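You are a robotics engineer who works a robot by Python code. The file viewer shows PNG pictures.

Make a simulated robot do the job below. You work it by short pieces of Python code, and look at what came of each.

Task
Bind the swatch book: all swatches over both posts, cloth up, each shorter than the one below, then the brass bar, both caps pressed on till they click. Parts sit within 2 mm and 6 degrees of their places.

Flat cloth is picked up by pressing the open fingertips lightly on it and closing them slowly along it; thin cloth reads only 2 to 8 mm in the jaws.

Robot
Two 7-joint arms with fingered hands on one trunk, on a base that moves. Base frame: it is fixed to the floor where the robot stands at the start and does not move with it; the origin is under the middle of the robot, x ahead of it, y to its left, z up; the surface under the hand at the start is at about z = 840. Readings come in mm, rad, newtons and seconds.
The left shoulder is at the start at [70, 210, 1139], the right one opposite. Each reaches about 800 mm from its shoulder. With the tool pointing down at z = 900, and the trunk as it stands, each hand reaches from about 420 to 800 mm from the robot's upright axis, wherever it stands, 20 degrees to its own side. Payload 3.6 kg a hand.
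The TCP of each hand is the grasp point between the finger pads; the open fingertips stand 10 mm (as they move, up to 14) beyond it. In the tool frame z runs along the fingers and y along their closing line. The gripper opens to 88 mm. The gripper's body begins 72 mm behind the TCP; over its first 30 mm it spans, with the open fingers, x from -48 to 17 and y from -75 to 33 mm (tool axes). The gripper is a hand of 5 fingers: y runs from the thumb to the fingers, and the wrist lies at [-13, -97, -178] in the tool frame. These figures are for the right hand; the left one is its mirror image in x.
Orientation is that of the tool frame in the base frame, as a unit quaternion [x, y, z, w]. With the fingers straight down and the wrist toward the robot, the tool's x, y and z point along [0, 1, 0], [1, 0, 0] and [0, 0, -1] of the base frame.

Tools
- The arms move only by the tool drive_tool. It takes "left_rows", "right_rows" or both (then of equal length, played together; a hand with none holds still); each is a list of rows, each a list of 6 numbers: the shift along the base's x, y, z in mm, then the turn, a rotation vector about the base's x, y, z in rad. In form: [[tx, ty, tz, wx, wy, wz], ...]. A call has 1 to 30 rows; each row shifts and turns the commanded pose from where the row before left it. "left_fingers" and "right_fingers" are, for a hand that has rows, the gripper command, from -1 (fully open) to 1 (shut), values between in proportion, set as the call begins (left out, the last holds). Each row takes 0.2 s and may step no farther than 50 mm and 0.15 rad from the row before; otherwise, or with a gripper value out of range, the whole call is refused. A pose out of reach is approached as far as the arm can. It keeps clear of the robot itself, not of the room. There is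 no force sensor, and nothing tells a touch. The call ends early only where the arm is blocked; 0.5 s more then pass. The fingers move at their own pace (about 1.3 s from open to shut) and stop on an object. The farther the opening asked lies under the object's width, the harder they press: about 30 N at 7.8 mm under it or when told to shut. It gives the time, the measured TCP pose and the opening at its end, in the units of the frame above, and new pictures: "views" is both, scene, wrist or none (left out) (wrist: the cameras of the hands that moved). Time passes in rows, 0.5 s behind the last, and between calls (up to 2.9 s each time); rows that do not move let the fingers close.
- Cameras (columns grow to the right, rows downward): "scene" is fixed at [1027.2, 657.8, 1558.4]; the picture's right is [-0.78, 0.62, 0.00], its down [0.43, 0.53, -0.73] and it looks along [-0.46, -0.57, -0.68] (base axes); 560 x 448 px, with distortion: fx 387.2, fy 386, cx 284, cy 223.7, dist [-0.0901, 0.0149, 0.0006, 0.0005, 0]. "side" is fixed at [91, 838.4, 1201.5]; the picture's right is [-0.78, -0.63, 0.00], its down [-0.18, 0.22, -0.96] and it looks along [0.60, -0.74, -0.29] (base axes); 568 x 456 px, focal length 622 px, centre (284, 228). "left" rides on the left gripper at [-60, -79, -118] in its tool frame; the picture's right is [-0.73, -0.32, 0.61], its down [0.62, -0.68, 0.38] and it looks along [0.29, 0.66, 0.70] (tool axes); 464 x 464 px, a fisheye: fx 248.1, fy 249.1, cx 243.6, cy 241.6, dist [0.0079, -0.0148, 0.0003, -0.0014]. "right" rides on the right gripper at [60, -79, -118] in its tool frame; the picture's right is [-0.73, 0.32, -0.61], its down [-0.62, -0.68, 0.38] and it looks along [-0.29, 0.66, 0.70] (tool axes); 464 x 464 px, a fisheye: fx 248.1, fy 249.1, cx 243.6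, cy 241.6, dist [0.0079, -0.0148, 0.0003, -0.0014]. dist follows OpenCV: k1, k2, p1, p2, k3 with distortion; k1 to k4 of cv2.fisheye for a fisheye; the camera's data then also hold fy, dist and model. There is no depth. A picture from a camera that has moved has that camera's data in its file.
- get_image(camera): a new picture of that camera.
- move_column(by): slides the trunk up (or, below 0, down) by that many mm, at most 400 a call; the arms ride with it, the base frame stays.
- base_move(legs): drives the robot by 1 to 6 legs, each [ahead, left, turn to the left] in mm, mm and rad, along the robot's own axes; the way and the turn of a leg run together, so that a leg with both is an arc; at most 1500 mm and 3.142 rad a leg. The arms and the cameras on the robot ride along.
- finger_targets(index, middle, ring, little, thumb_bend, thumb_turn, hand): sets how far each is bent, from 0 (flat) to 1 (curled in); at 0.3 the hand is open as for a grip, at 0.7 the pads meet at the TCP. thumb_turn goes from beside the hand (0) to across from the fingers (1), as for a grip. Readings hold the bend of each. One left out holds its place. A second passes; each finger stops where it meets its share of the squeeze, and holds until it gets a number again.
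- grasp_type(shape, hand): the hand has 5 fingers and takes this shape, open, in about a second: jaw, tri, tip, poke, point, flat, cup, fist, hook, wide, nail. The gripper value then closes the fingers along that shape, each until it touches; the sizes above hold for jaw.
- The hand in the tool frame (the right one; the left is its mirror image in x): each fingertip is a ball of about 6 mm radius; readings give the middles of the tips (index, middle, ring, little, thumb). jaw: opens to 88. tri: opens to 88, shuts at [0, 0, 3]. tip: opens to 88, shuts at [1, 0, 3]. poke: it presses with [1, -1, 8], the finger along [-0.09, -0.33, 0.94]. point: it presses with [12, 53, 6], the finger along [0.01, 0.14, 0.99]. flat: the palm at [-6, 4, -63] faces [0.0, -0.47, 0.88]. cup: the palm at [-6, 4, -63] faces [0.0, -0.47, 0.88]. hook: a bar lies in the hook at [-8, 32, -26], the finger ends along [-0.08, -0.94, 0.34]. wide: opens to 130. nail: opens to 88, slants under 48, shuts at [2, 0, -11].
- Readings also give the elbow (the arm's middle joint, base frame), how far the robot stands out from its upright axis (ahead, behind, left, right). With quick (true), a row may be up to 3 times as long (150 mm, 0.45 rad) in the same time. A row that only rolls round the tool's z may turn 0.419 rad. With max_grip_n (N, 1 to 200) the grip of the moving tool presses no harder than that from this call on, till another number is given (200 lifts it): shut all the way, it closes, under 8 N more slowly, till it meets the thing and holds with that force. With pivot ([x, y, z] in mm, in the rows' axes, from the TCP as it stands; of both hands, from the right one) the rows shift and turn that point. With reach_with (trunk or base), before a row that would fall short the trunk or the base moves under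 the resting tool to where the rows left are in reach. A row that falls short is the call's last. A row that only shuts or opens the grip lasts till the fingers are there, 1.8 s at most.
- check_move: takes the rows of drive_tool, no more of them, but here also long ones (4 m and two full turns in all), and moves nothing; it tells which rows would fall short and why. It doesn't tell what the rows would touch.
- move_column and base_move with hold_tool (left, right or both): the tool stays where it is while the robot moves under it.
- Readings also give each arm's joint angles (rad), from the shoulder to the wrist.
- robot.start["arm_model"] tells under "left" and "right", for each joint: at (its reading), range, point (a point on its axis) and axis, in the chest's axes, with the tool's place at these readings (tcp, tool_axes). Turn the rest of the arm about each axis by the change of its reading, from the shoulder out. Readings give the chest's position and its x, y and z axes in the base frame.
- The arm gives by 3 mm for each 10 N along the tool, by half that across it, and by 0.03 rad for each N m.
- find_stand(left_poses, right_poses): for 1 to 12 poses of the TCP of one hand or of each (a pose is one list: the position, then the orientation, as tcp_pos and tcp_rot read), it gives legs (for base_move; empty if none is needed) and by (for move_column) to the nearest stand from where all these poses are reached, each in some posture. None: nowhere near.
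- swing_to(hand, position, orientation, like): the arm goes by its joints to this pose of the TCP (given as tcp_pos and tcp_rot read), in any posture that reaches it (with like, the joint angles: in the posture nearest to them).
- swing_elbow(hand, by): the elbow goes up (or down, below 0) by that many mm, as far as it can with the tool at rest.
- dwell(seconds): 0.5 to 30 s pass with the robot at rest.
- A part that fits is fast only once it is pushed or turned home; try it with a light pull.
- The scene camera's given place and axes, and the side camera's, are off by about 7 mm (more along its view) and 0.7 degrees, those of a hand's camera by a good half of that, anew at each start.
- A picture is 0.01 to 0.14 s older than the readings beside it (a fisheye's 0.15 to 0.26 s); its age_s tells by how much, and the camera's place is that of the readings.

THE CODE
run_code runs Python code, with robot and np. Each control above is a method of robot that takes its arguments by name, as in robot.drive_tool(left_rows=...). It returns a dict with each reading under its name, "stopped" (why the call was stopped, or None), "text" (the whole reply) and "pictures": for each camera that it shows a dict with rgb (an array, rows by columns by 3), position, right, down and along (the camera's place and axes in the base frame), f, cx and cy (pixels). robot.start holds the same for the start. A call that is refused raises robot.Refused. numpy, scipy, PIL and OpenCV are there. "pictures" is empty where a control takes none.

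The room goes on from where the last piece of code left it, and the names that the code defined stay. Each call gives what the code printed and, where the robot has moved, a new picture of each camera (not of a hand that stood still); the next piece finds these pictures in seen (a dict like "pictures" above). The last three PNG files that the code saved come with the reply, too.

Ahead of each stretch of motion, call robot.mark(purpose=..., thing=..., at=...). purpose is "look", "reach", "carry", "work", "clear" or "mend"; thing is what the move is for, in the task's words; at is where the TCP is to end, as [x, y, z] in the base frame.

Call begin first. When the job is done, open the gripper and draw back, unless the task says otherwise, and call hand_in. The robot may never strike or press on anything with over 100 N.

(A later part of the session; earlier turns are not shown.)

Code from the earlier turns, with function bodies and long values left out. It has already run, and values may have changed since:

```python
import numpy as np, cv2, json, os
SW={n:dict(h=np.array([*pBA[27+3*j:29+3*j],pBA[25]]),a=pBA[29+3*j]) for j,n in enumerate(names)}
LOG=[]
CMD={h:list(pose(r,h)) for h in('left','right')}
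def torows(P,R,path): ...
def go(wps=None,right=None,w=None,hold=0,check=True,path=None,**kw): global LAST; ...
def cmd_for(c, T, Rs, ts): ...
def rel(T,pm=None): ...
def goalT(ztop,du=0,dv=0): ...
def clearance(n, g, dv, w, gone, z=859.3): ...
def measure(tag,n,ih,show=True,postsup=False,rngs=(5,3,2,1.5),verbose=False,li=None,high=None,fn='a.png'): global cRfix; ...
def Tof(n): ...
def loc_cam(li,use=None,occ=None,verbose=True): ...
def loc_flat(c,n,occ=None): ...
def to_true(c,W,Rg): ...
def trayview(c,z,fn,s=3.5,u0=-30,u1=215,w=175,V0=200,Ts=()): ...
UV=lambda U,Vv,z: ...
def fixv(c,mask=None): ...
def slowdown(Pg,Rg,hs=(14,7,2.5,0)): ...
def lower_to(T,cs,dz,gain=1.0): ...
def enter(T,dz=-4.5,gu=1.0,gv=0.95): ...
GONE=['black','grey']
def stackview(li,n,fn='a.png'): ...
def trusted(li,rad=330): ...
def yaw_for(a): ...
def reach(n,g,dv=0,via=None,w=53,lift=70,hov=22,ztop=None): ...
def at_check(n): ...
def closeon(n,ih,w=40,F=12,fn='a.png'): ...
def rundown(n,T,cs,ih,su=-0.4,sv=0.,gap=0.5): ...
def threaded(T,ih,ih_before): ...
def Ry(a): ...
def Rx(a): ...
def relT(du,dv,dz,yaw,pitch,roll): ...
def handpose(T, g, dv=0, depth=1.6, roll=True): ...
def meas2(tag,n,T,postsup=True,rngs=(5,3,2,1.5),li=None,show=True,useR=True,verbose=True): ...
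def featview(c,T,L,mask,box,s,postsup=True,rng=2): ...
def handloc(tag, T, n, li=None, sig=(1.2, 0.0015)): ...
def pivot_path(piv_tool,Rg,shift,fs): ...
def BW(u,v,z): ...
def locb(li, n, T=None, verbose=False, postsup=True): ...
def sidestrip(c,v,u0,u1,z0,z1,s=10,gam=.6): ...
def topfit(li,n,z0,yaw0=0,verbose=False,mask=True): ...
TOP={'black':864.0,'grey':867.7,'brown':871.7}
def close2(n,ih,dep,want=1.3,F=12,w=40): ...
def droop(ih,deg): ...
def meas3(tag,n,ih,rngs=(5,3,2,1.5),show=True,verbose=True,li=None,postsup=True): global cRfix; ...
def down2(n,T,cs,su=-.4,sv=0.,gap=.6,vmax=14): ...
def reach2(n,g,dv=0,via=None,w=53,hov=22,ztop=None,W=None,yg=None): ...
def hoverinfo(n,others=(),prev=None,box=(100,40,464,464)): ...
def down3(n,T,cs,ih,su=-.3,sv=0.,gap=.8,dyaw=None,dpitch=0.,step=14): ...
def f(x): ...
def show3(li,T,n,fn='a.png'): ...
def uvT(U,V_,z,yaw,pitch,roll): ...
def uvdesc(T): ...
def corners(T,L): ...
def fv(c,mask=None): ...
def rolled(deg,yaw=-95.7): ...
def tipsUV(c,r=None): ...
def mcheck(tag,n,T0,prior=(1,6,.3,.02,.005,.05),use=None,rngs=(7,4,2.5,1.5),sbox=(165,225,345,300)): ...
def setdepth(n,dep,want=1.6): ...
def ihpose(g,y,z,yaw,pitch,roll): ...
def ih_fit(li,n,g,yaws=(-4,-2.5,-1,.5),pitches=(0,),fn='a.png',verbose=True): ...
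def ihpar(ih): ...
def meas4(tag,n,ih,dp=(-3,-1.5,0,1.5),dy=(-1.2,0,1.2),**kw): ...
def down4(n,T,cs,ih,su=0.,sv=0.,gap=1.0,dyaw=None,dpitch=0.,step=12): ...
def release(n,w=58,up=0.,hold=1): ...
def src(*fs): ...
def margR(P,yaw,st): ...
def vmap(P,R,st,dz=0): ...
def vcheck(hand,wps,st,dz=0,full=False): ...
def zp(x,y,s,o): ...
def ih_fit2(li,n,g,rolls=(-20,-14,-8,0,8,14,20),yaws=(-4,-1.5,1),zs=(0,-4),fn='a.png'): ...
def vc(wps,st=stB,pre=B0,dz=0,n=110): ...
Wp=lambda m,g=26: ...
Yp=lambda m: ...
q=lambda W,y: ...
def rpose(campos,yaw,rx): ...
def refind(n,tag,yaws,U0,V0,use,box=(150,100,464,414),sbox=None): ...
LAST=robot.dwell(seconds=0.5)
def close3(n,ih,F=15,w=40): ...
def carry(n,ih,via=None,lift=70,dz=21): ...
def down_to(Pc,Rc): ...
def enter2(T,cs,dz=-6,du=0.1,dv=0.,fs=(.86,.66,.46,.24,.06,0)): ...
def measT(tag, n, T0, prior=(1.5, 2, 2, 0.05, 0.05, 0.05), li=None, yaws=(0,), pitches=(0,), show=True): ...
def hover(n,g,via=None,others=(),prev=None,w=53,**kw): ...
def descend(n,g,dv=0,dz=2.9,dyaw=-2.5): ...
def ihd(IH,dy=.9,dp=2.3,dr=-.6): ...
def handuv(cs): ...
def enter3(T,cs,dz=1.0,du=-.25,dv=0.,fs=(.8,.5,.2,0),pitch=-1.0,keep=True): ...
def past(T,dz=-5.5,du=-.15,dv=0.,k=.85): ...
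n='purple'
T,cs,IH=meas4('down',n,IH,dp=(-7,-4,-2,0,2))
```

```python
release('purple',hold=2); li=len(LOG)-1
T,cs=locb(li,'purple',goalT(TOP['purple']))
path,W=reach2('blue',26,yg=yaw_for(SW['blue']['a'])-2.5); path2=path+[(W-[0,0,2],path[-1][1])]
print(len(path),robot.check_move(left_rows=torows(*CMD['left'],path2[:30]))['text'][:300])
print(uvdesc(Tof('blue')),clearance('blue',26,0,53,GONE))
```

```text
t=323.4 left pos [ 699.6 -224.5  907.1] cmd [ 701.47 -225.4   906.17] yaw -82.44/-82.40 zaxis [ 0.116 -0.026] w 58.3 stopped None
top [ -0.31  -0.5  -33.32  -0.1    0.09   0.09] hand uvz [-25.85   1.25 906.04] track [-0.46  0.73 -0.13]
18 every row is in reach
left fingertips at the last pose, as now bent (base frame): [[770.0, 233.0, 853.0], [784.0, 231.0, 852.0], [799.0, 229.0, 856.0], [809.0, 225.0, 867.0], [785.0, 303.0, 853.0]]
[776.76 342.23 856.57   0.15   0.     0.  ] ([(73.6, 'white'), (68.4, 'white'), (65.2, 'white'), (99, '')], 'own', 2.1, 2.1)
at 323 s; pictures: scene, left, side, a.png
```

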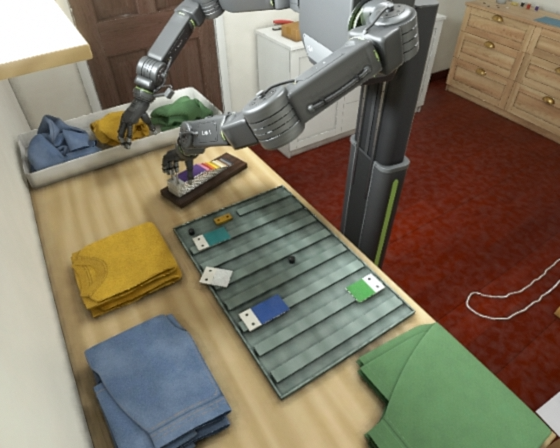

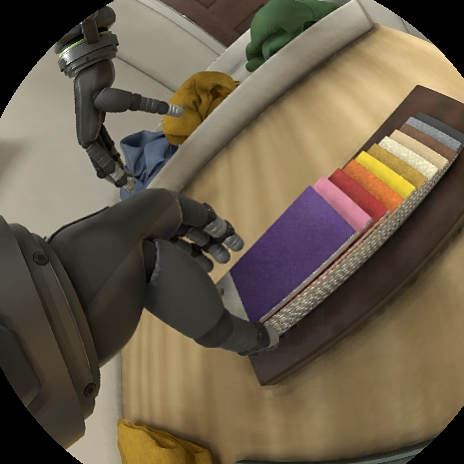

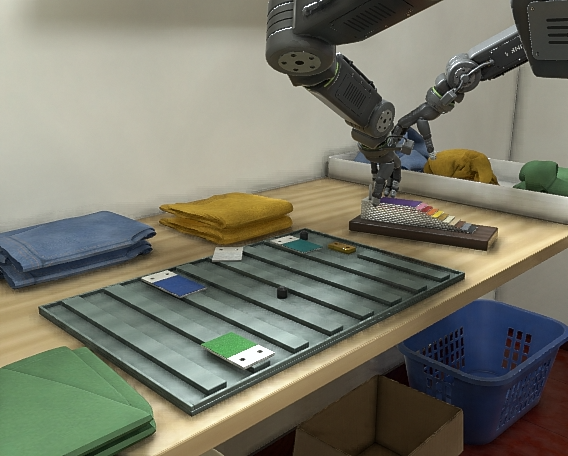

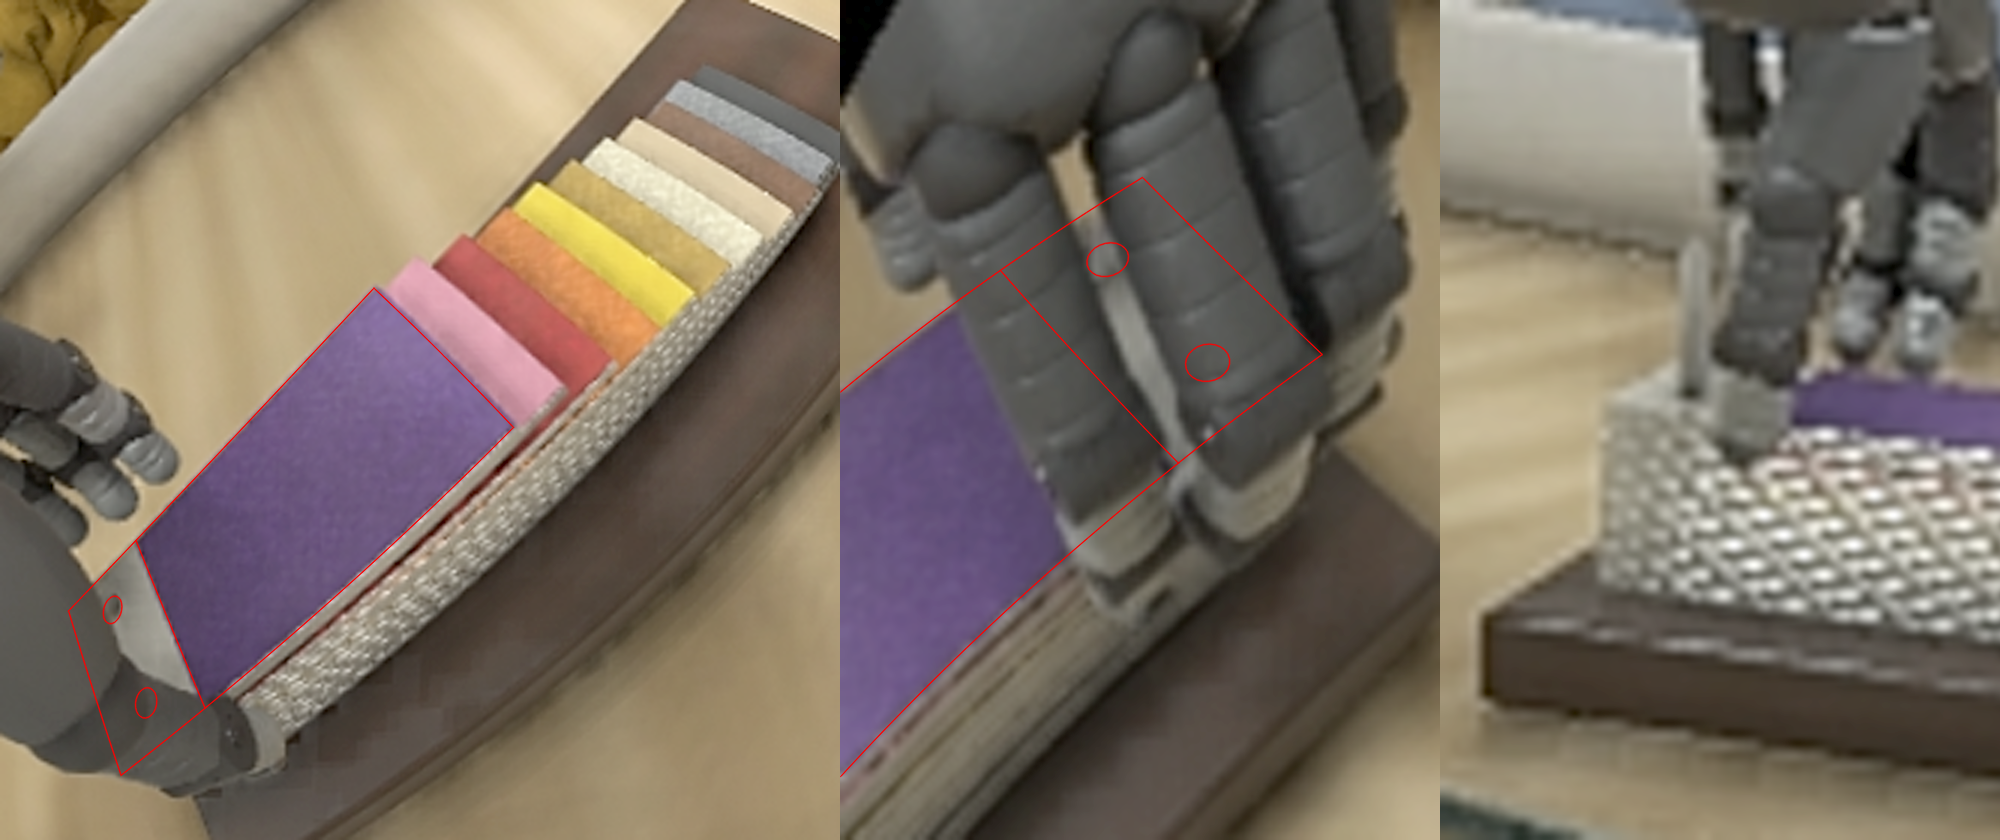

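```python
n='blue'
c,T=hover(n,26,others=['white','teal','green'],prev='purple',yg=yaw_for(SW[n]['a'])-2.5); print(LAST['left_joint angles'])
```

```text
18
t=328.1 left pos [781.  267.8 879.3] cmd [781.03 265.91 879.4 ] yaw -98.15/-98.05 zaxis [-0.006  0.   ] w 52.9 stopped None
  cam shift [-0.04  1.33 -0.58] [-1.8  0.2  2.7] n 199 med px 0.15
blue holes [806.97 263.48 856.57] yaw -5.41 pitch(head up) 0.00 roll(left up) 0.00 [0.06 0.09 0.  ] track [-0.32  3.76 -0.25]
purple top 899.22 [ -0.81   0.05 -34.18   0.61   0.04   0.09]
[0.997, 1.028, -1.604, 0.873, 2.419, -1.136, -1.986]
at 328 s; pictures: scene, left, side, a.png, b.png
```

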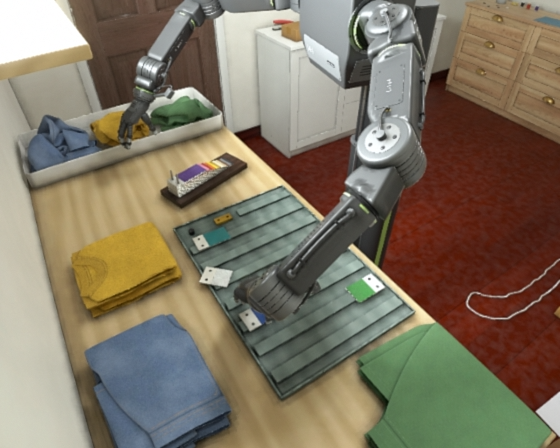

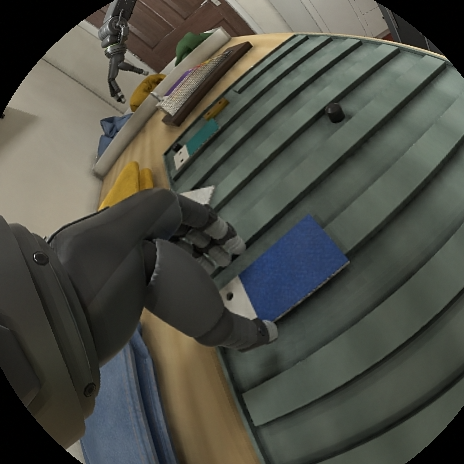

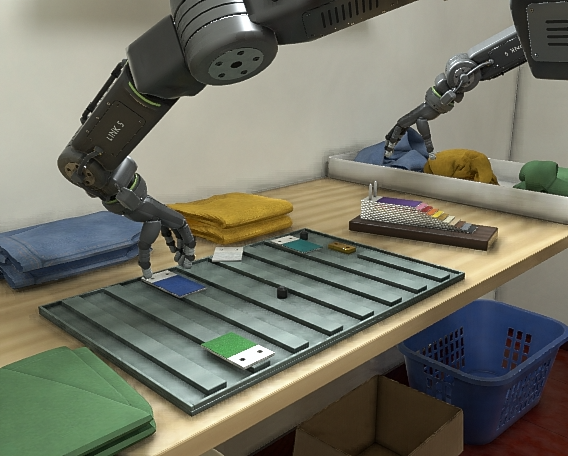

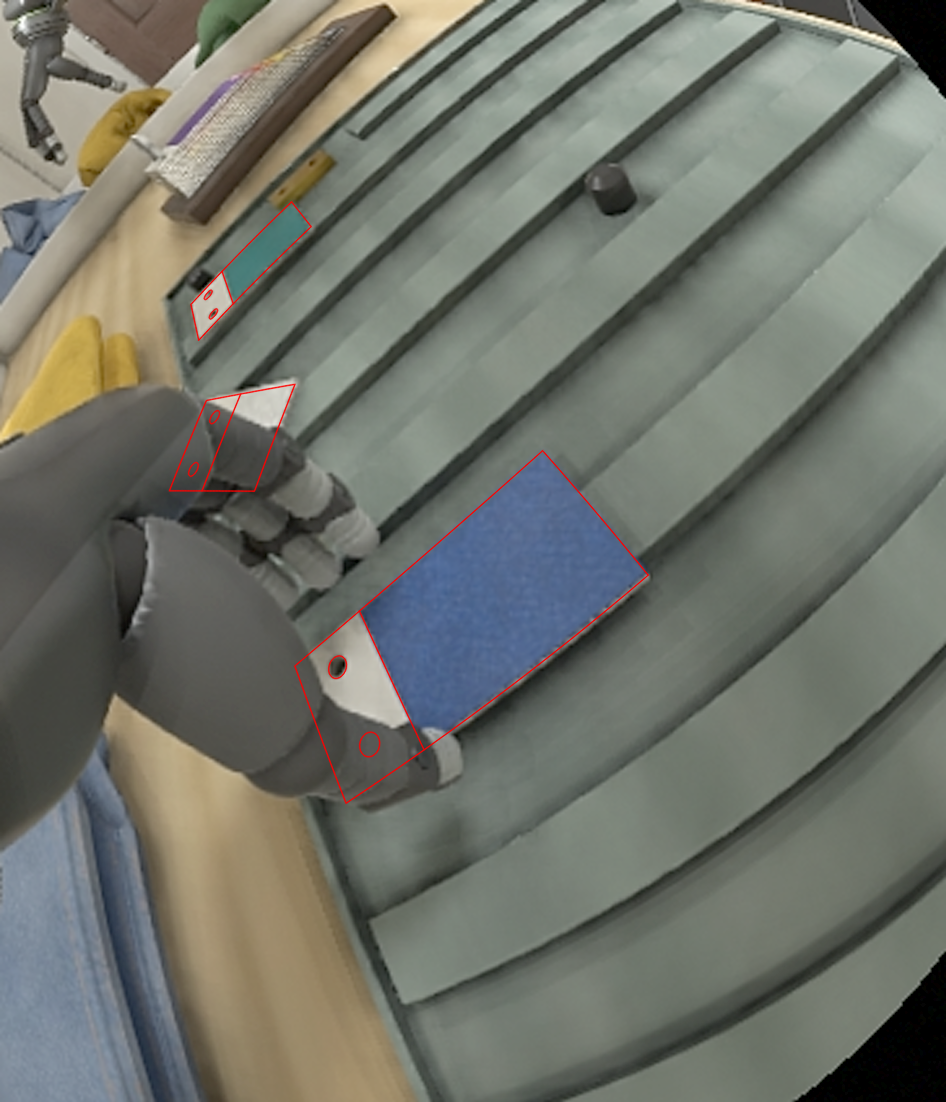

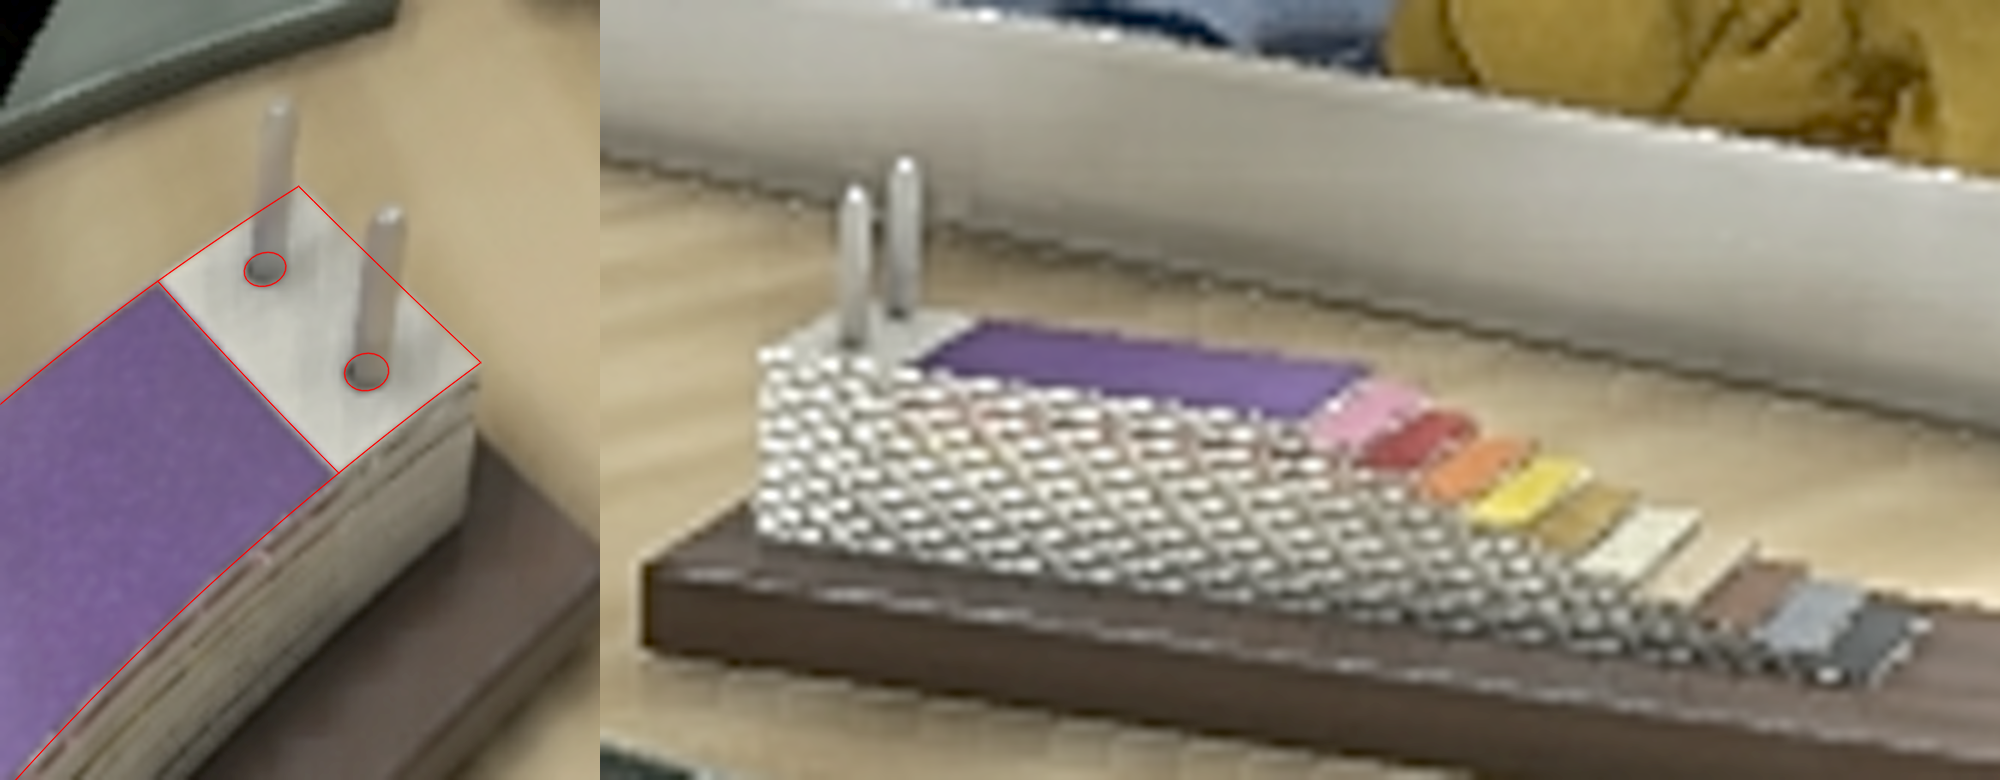

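```python
TOP['purple']=899.8
IH,dep=descend(n,26,dv=1.1,dz=2.6)
```

```text
t=329.4 left pos [780.8 263.5 858.7] cmd [781.51 263.26 858.82] yaw -98.02/-98.05 zaxis [ 0.004 -0.   ] w 52.9 stopped None
  cam shift [-0.15 -0.35 -0.35] [-1.5  0.3  0.3] n 169 med px 0.13
   at: depth 3.43 reading depth 2.13 inhand [26.18 -2.22  3.54] moved [0.04 0.3  0.01]
at 329 s; pictures: scene, left, side, a.png
```

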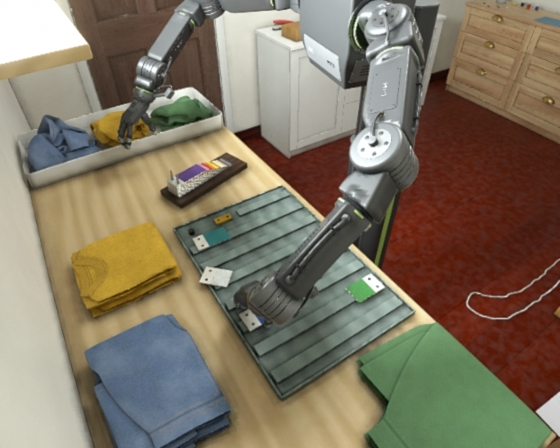

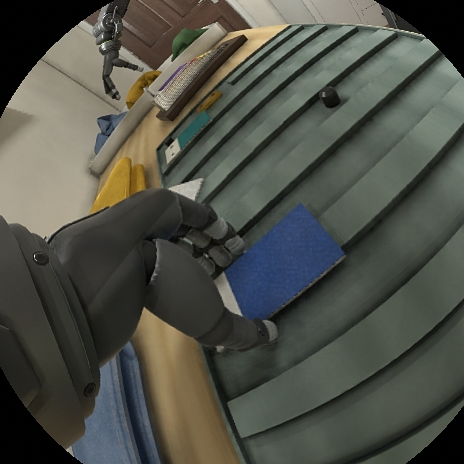

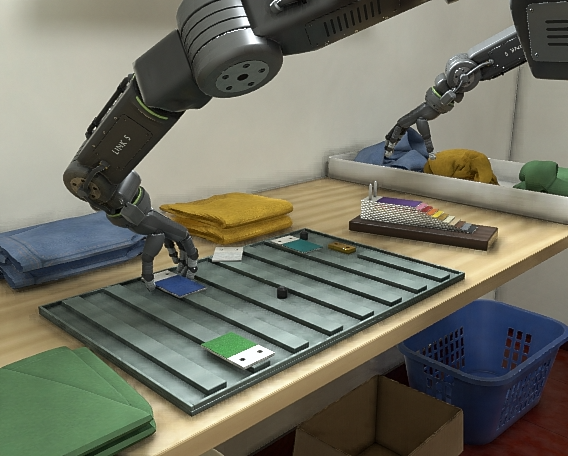

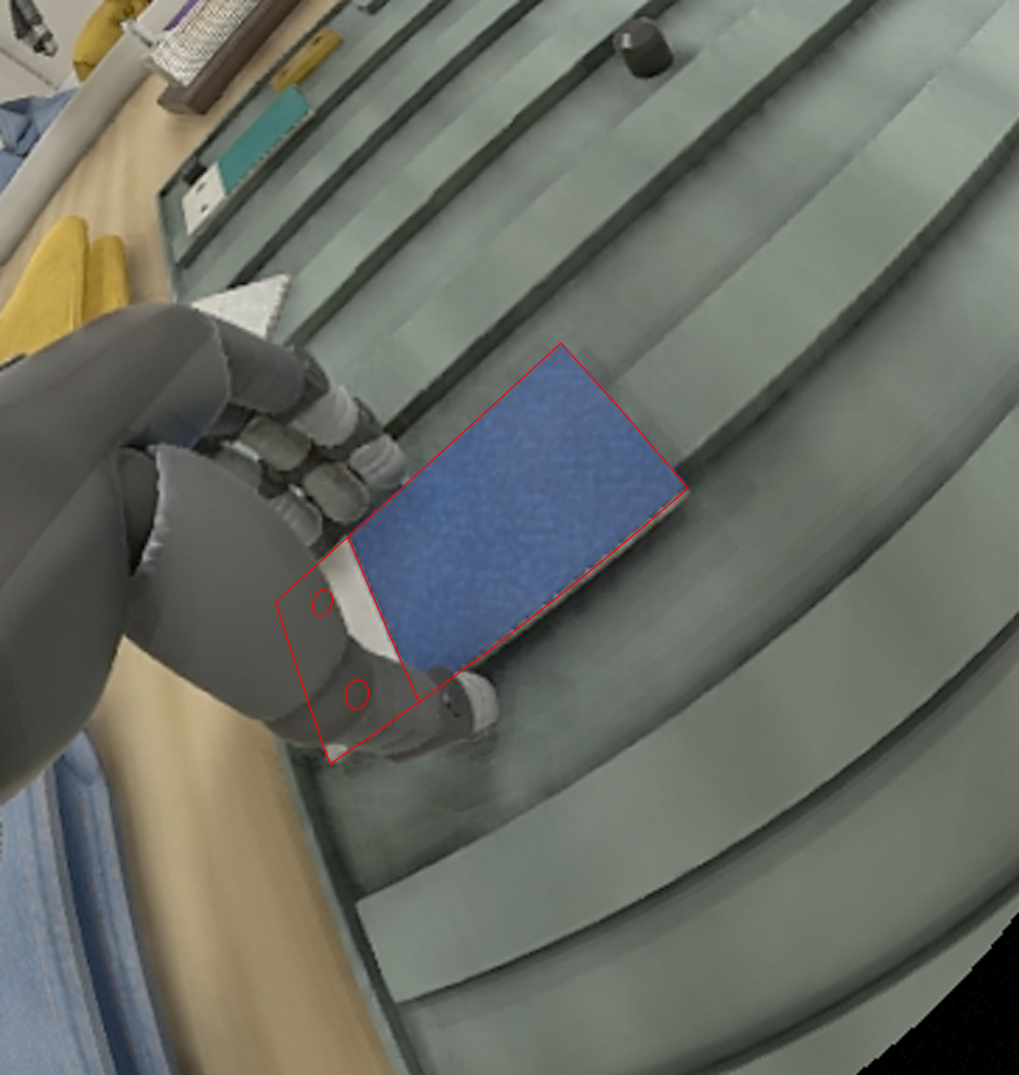

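```python
IH=close3(n,IH)
```

```text
t=331.1 left pos [780.7 263.6 858.5] cmd [781.51 263.26 858.82] yaw -98.15/-98.05 zaxis [0.004 0.002] w 42.4 stopped None
[[-5.0, 27.0, 3.3], [9.3, 27.5, 3.9], [23.1, 26.3, 0.9], [36.0, 23.0, -10.1], [-0.2, -29.1, 2.2]]
score 68 inhand [25.89 -1.37  1.68] yaw,pitch,roll [-3.81  0.19 -1.93] at grip y,z [0.35 1.6 ] w 42.4
at 331 s; pictures: scene, left, side, a.png
```

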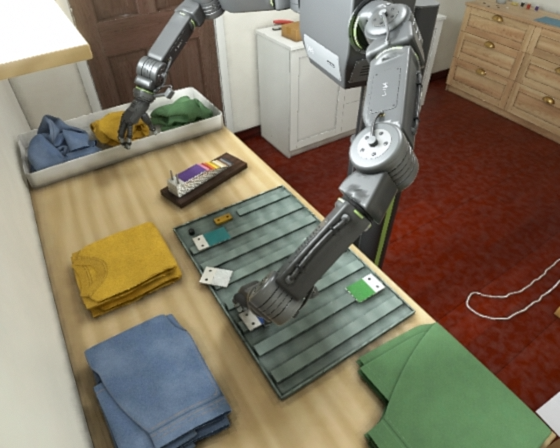

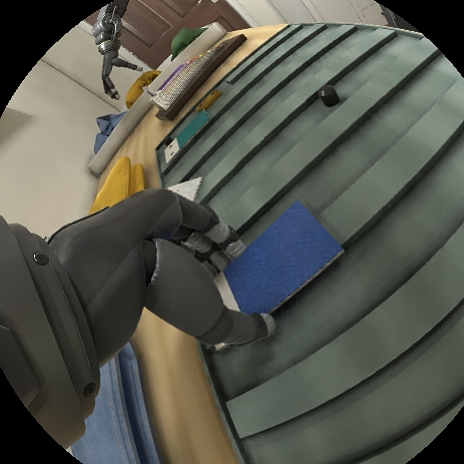

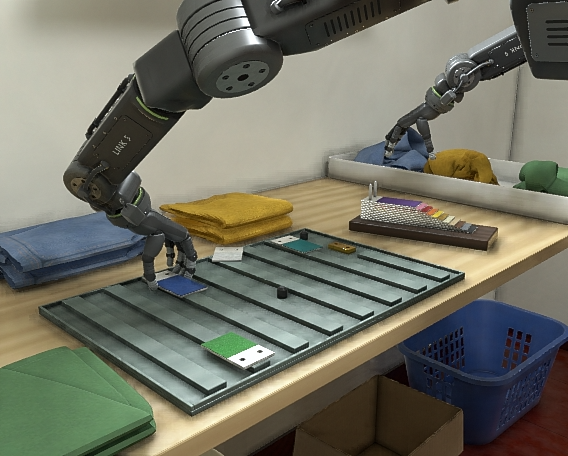

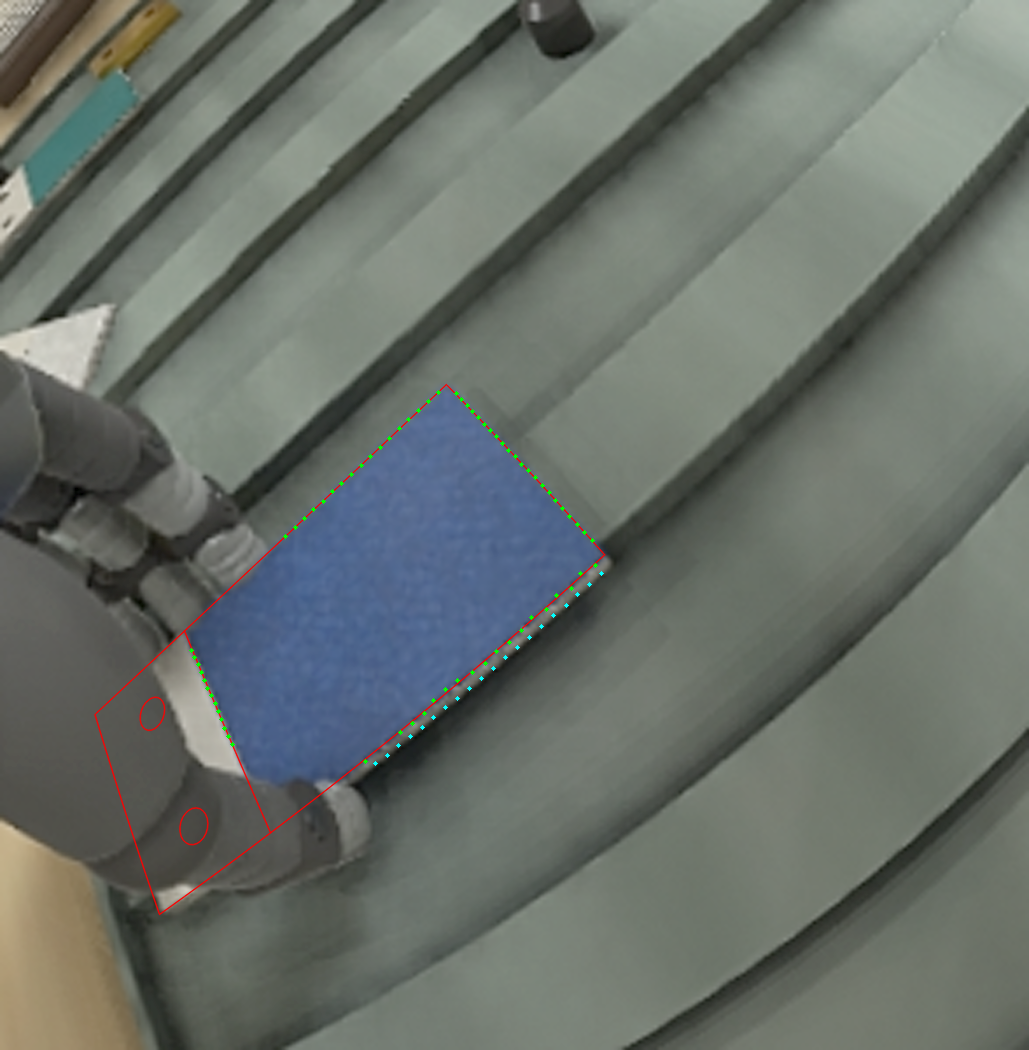

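```python
ED=np.array([-0.5,-0.2,0.3,0,0,0.])
IHd=ihd(IH,dy=.5,dp=5.0,dr=-.7); carry(n,IHd,dz=12)
T,cs,IH=meas4('high',n,IHd,dp=(-5,-2.5,0,2.5,5)); handuv(cs)
```

```text
t=336.1 left pos [ 699.5 -225.2  947.8] cmd [ 701.12 -225.57  946.78] yaw -82.88/-82.77 zaxis [ 0.096 -0.03 ] w 42.7 stopped None
score 59 inhand [26.34 -0.94  3.54] yaw,pitch,roll [-3.02  4.07 -1.77] at grip y,z [0.44 1.67] w 42.7
  view 0 shift [ 0.91 -0.4  -0.64] [-0.2 -0.4  0.4] {0: (20, -0.27), 1: (16, 0.01), 3: (13, 0.02), 4: (22, -0.01), 6: (20, 0.18)} posts  board (52, 0.04)
  view 1 shift [ 0.01 -0.05 -0.04] [-0. -0.  0.] {1: (8, -0.17), 7: (9, 0.1)} posts  board 
  sigma [0.31 0.42 0.38] [0.43 0.43 0.37] {}
high rel [ 0.25 -0.42 12.14 -0.27  1.08 -0.85] | track uvz [-0.35 -0.16 -0.23] [-1.6  1.9 -0.8] | inhand [26.3  -1.    3.38] [-3.02  4.   -1.82] at grip y,z [0.39 1.54] w 42.7
hand uvz vision [-26.26   0.18 946.55] reading-vision [-1.17  0.82  1.25]
at 336 s; pictures: scene, left, side, a.png
```

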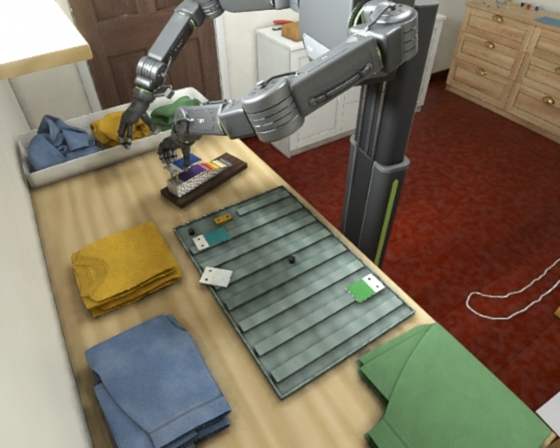

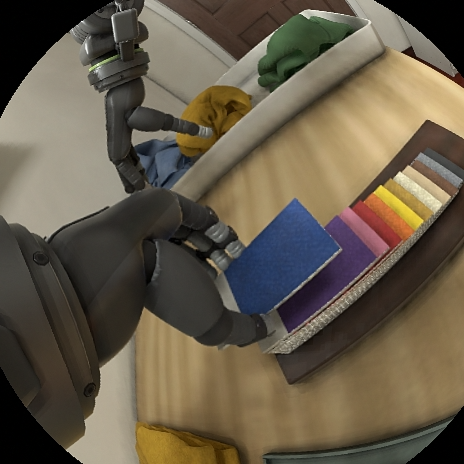

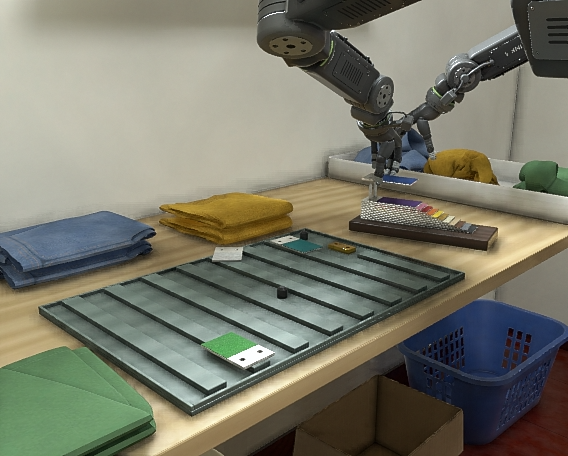

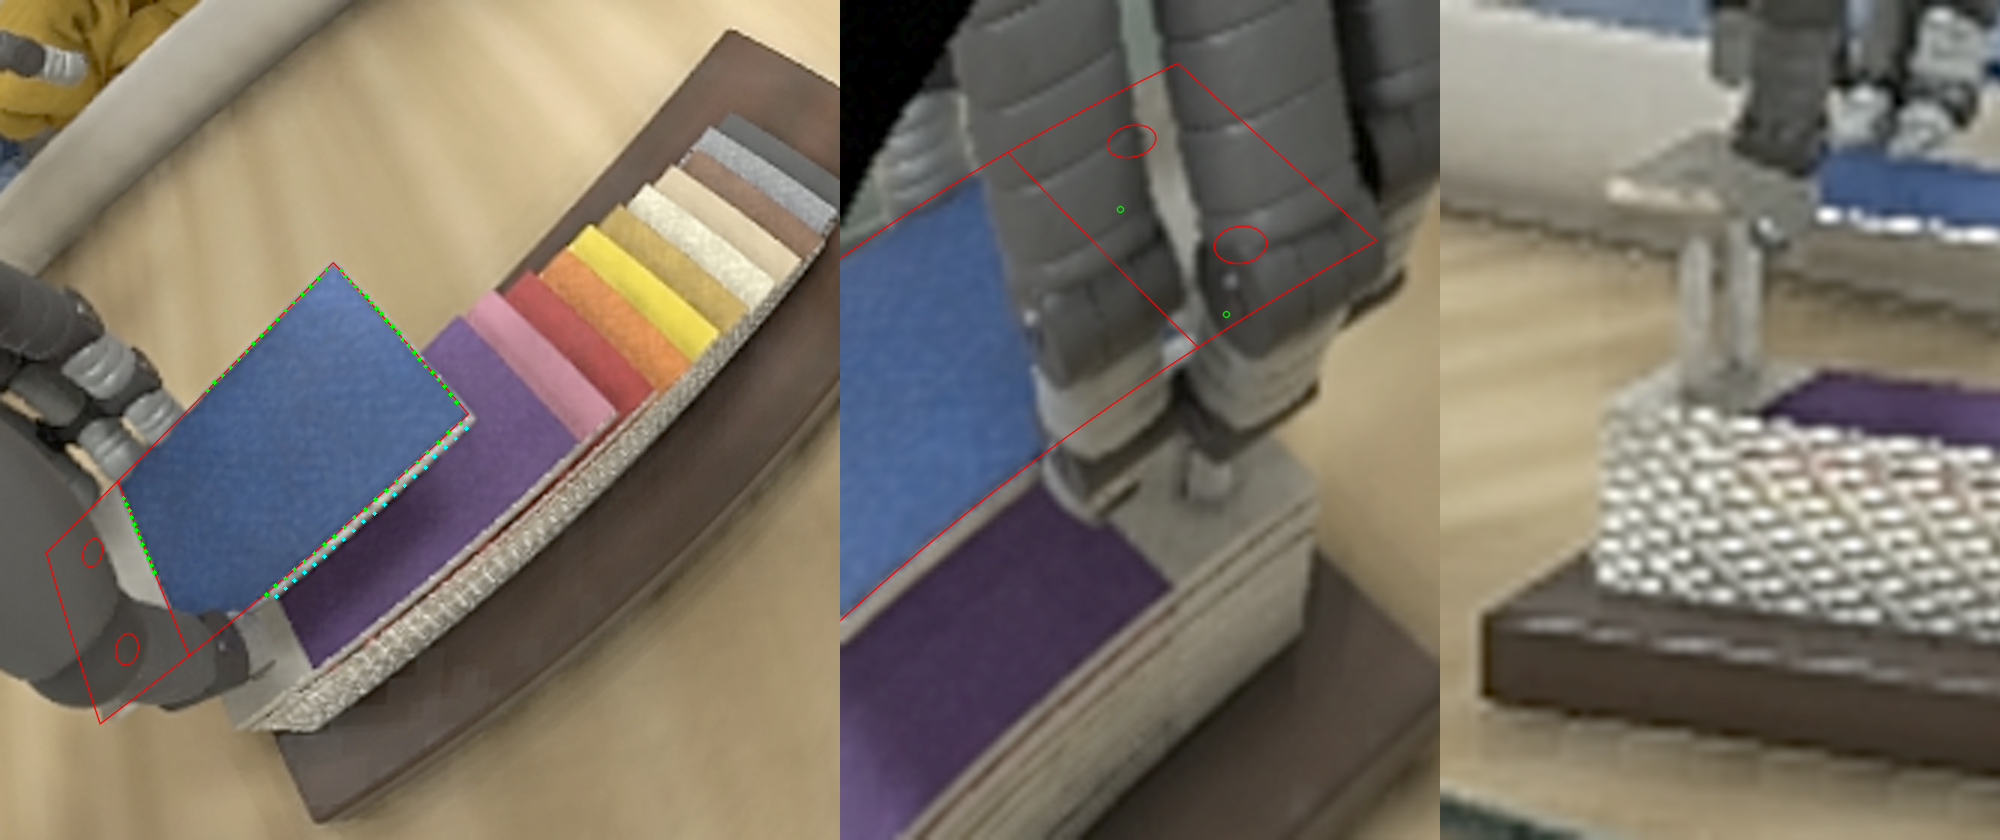

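```python
def enter3(T,cs,dz=1.0,du=0.,dv=-.8,fs=(.8,.5,.2,0),pitch=-1.0):
    r=rel(T); Tg=relT(du,dv,dz,r[3] if abs(r[3])<1.1 else 0,r[4] if -3<r[4]<1.5 else pitch,r[5] if abs(r[5])<1.3 else 0)
    Pc,Rc=cmd_for(cs[0],T,*Tg); h=CMD['left'][0][2]-Pc[2]
    return go(path=[(Pc+[0,0,h*f],Rc) for f in fs],hold=1)
enter3(T,cs,dz=0.7,du=.1)
T,cs,IH=meas4('in',n,IH,dp=(-8,-5,-2.5,0,2)); handuv(cs)
```

```text
t=337.2 left pos [ 700.6 -225.1  937.2] cmd [ 701.04 -225.98  935.34] yaw -82.88/-82.77 zaxis [ 0.096 -0.03 ] w 42.7 stopped None
score 60 inhand [26.35 -0.93  3.52] yaw,pitch,roll [-2.95  4.17 -1.81] at grip y,z [0.43 1.6 ] w 42.7
  view 0 shift [ 0.81 -0.68 -0.86] [-0.2 -0.6  0.1] {0: (20, -0.22), 1: (16, 0.02), 3: (12, 0.03), 4: (22, -0.01), 6: (21, 0.15)} posts  board (52, 0.04)
  view 1 shift [ 0.01 -0.05 -0.04] [-0. -0.  0.] {1: (8, -0.06), 7: (10, 0.1)} posts  board 
  sigma [0.31 0.39 0.38] [0.43 0.42 0.34] {}
in rel [ 0.44  0.17  2.61 -0.36  0.79 -0.72] | track uvz [-0.03  0.74  1.71] [-2.6  1.1  0.5] | inhand [26.31 -1.03  3.42] [-2.87  4.33 -1.99] at grip y,z [0.29 1.43] w 42.7
hand uvz vision [-26.09   0.69 937.05] reading-vision [-0.24  0.2   0.15]
at 337 s; pictures: scene, left, side, a.png
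```

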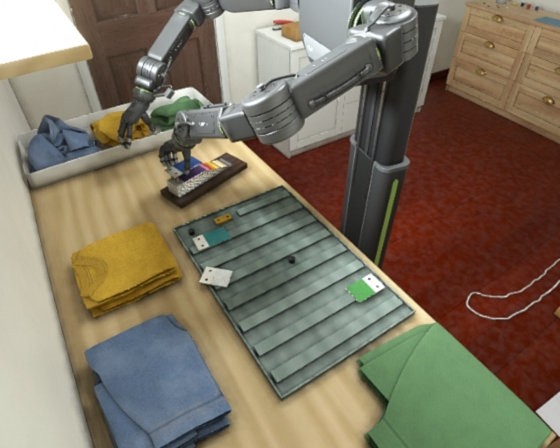

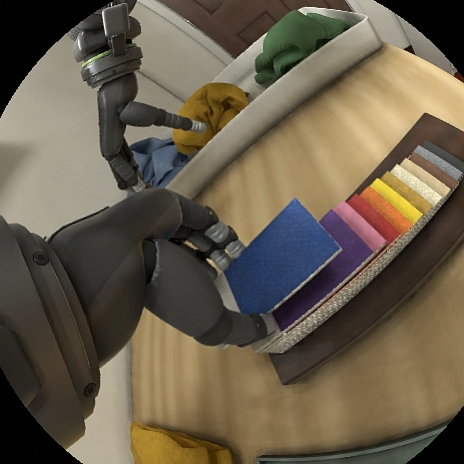

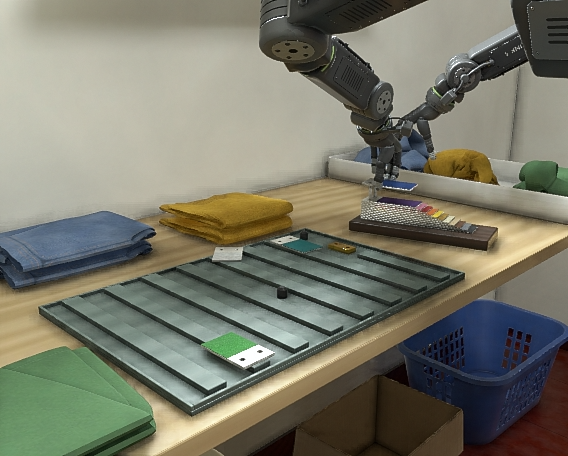

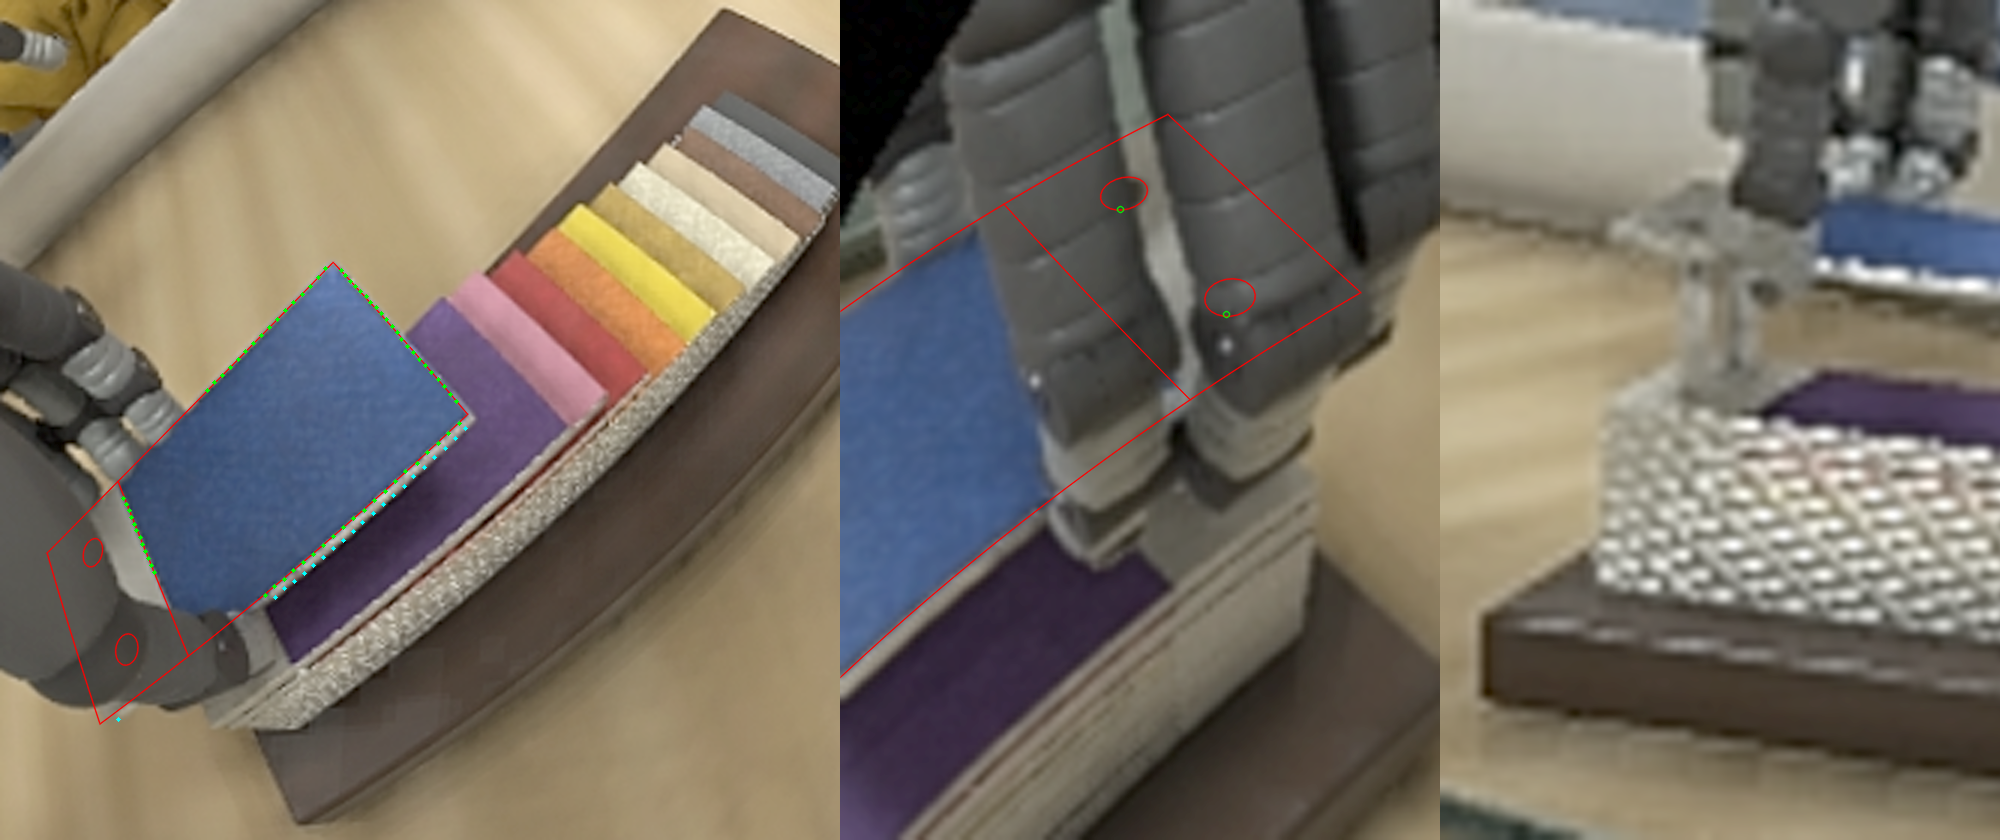

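```python
past(T,dv=.2,du=.1)
T,cs,IH=meas4('in2',n,IH,dp=(-12,-8,-5,-2.5,0,2)); handuv(cs)
```

```text
t=338.5 left pos [ 699.7 -226.8  928.3] cmd [ 700.75 -226.01  927.23] yaw -82.88/-82.77 zaxis [ 0.096 -0.03 ] w 42.4 stopped None
score 64 inhand [26.1  -1.14  1.92] yaw,pitch,roll [-3.27  1.27 -1.66] at grip y,z [0.34 1.34] w 42.4
  view 0 shift [ 0.59 -1.1   1.29] [-0.5 -0.1  0.4] {0: (20, -0.2), 1: (16, 0.0), 3: (13, 0.03), 4: (22, 0.13), 6: (21, 0.21)} posts  board (53, 0.06)
  view 1 shift [ 0.02 -0.08 -0.06] [-0. -0.  0.] {1: (9, 0.05), 7: (10, 0.07)} posts  board 
  sigma [0.3 0.4 0.4] [0.42 0.45 0.36] {}
in2 rel [-0.25  0.41 -4.08 -0.46  2.89 -0.53] | track uvz [-0.16  0.84  1.88] [-2.3  1.1 -0.4] | inhand [26.16 -1.11  2.15] [-2.73  2.24 -2.17] at grip y,z [0.13 1.13] w 42.4
hand uvz vision [-26.52   0.82 929.11] reading-vision [-1.01 -1.43 -0.81]
at 338 s; pictures: scene, left, side, a.png
```

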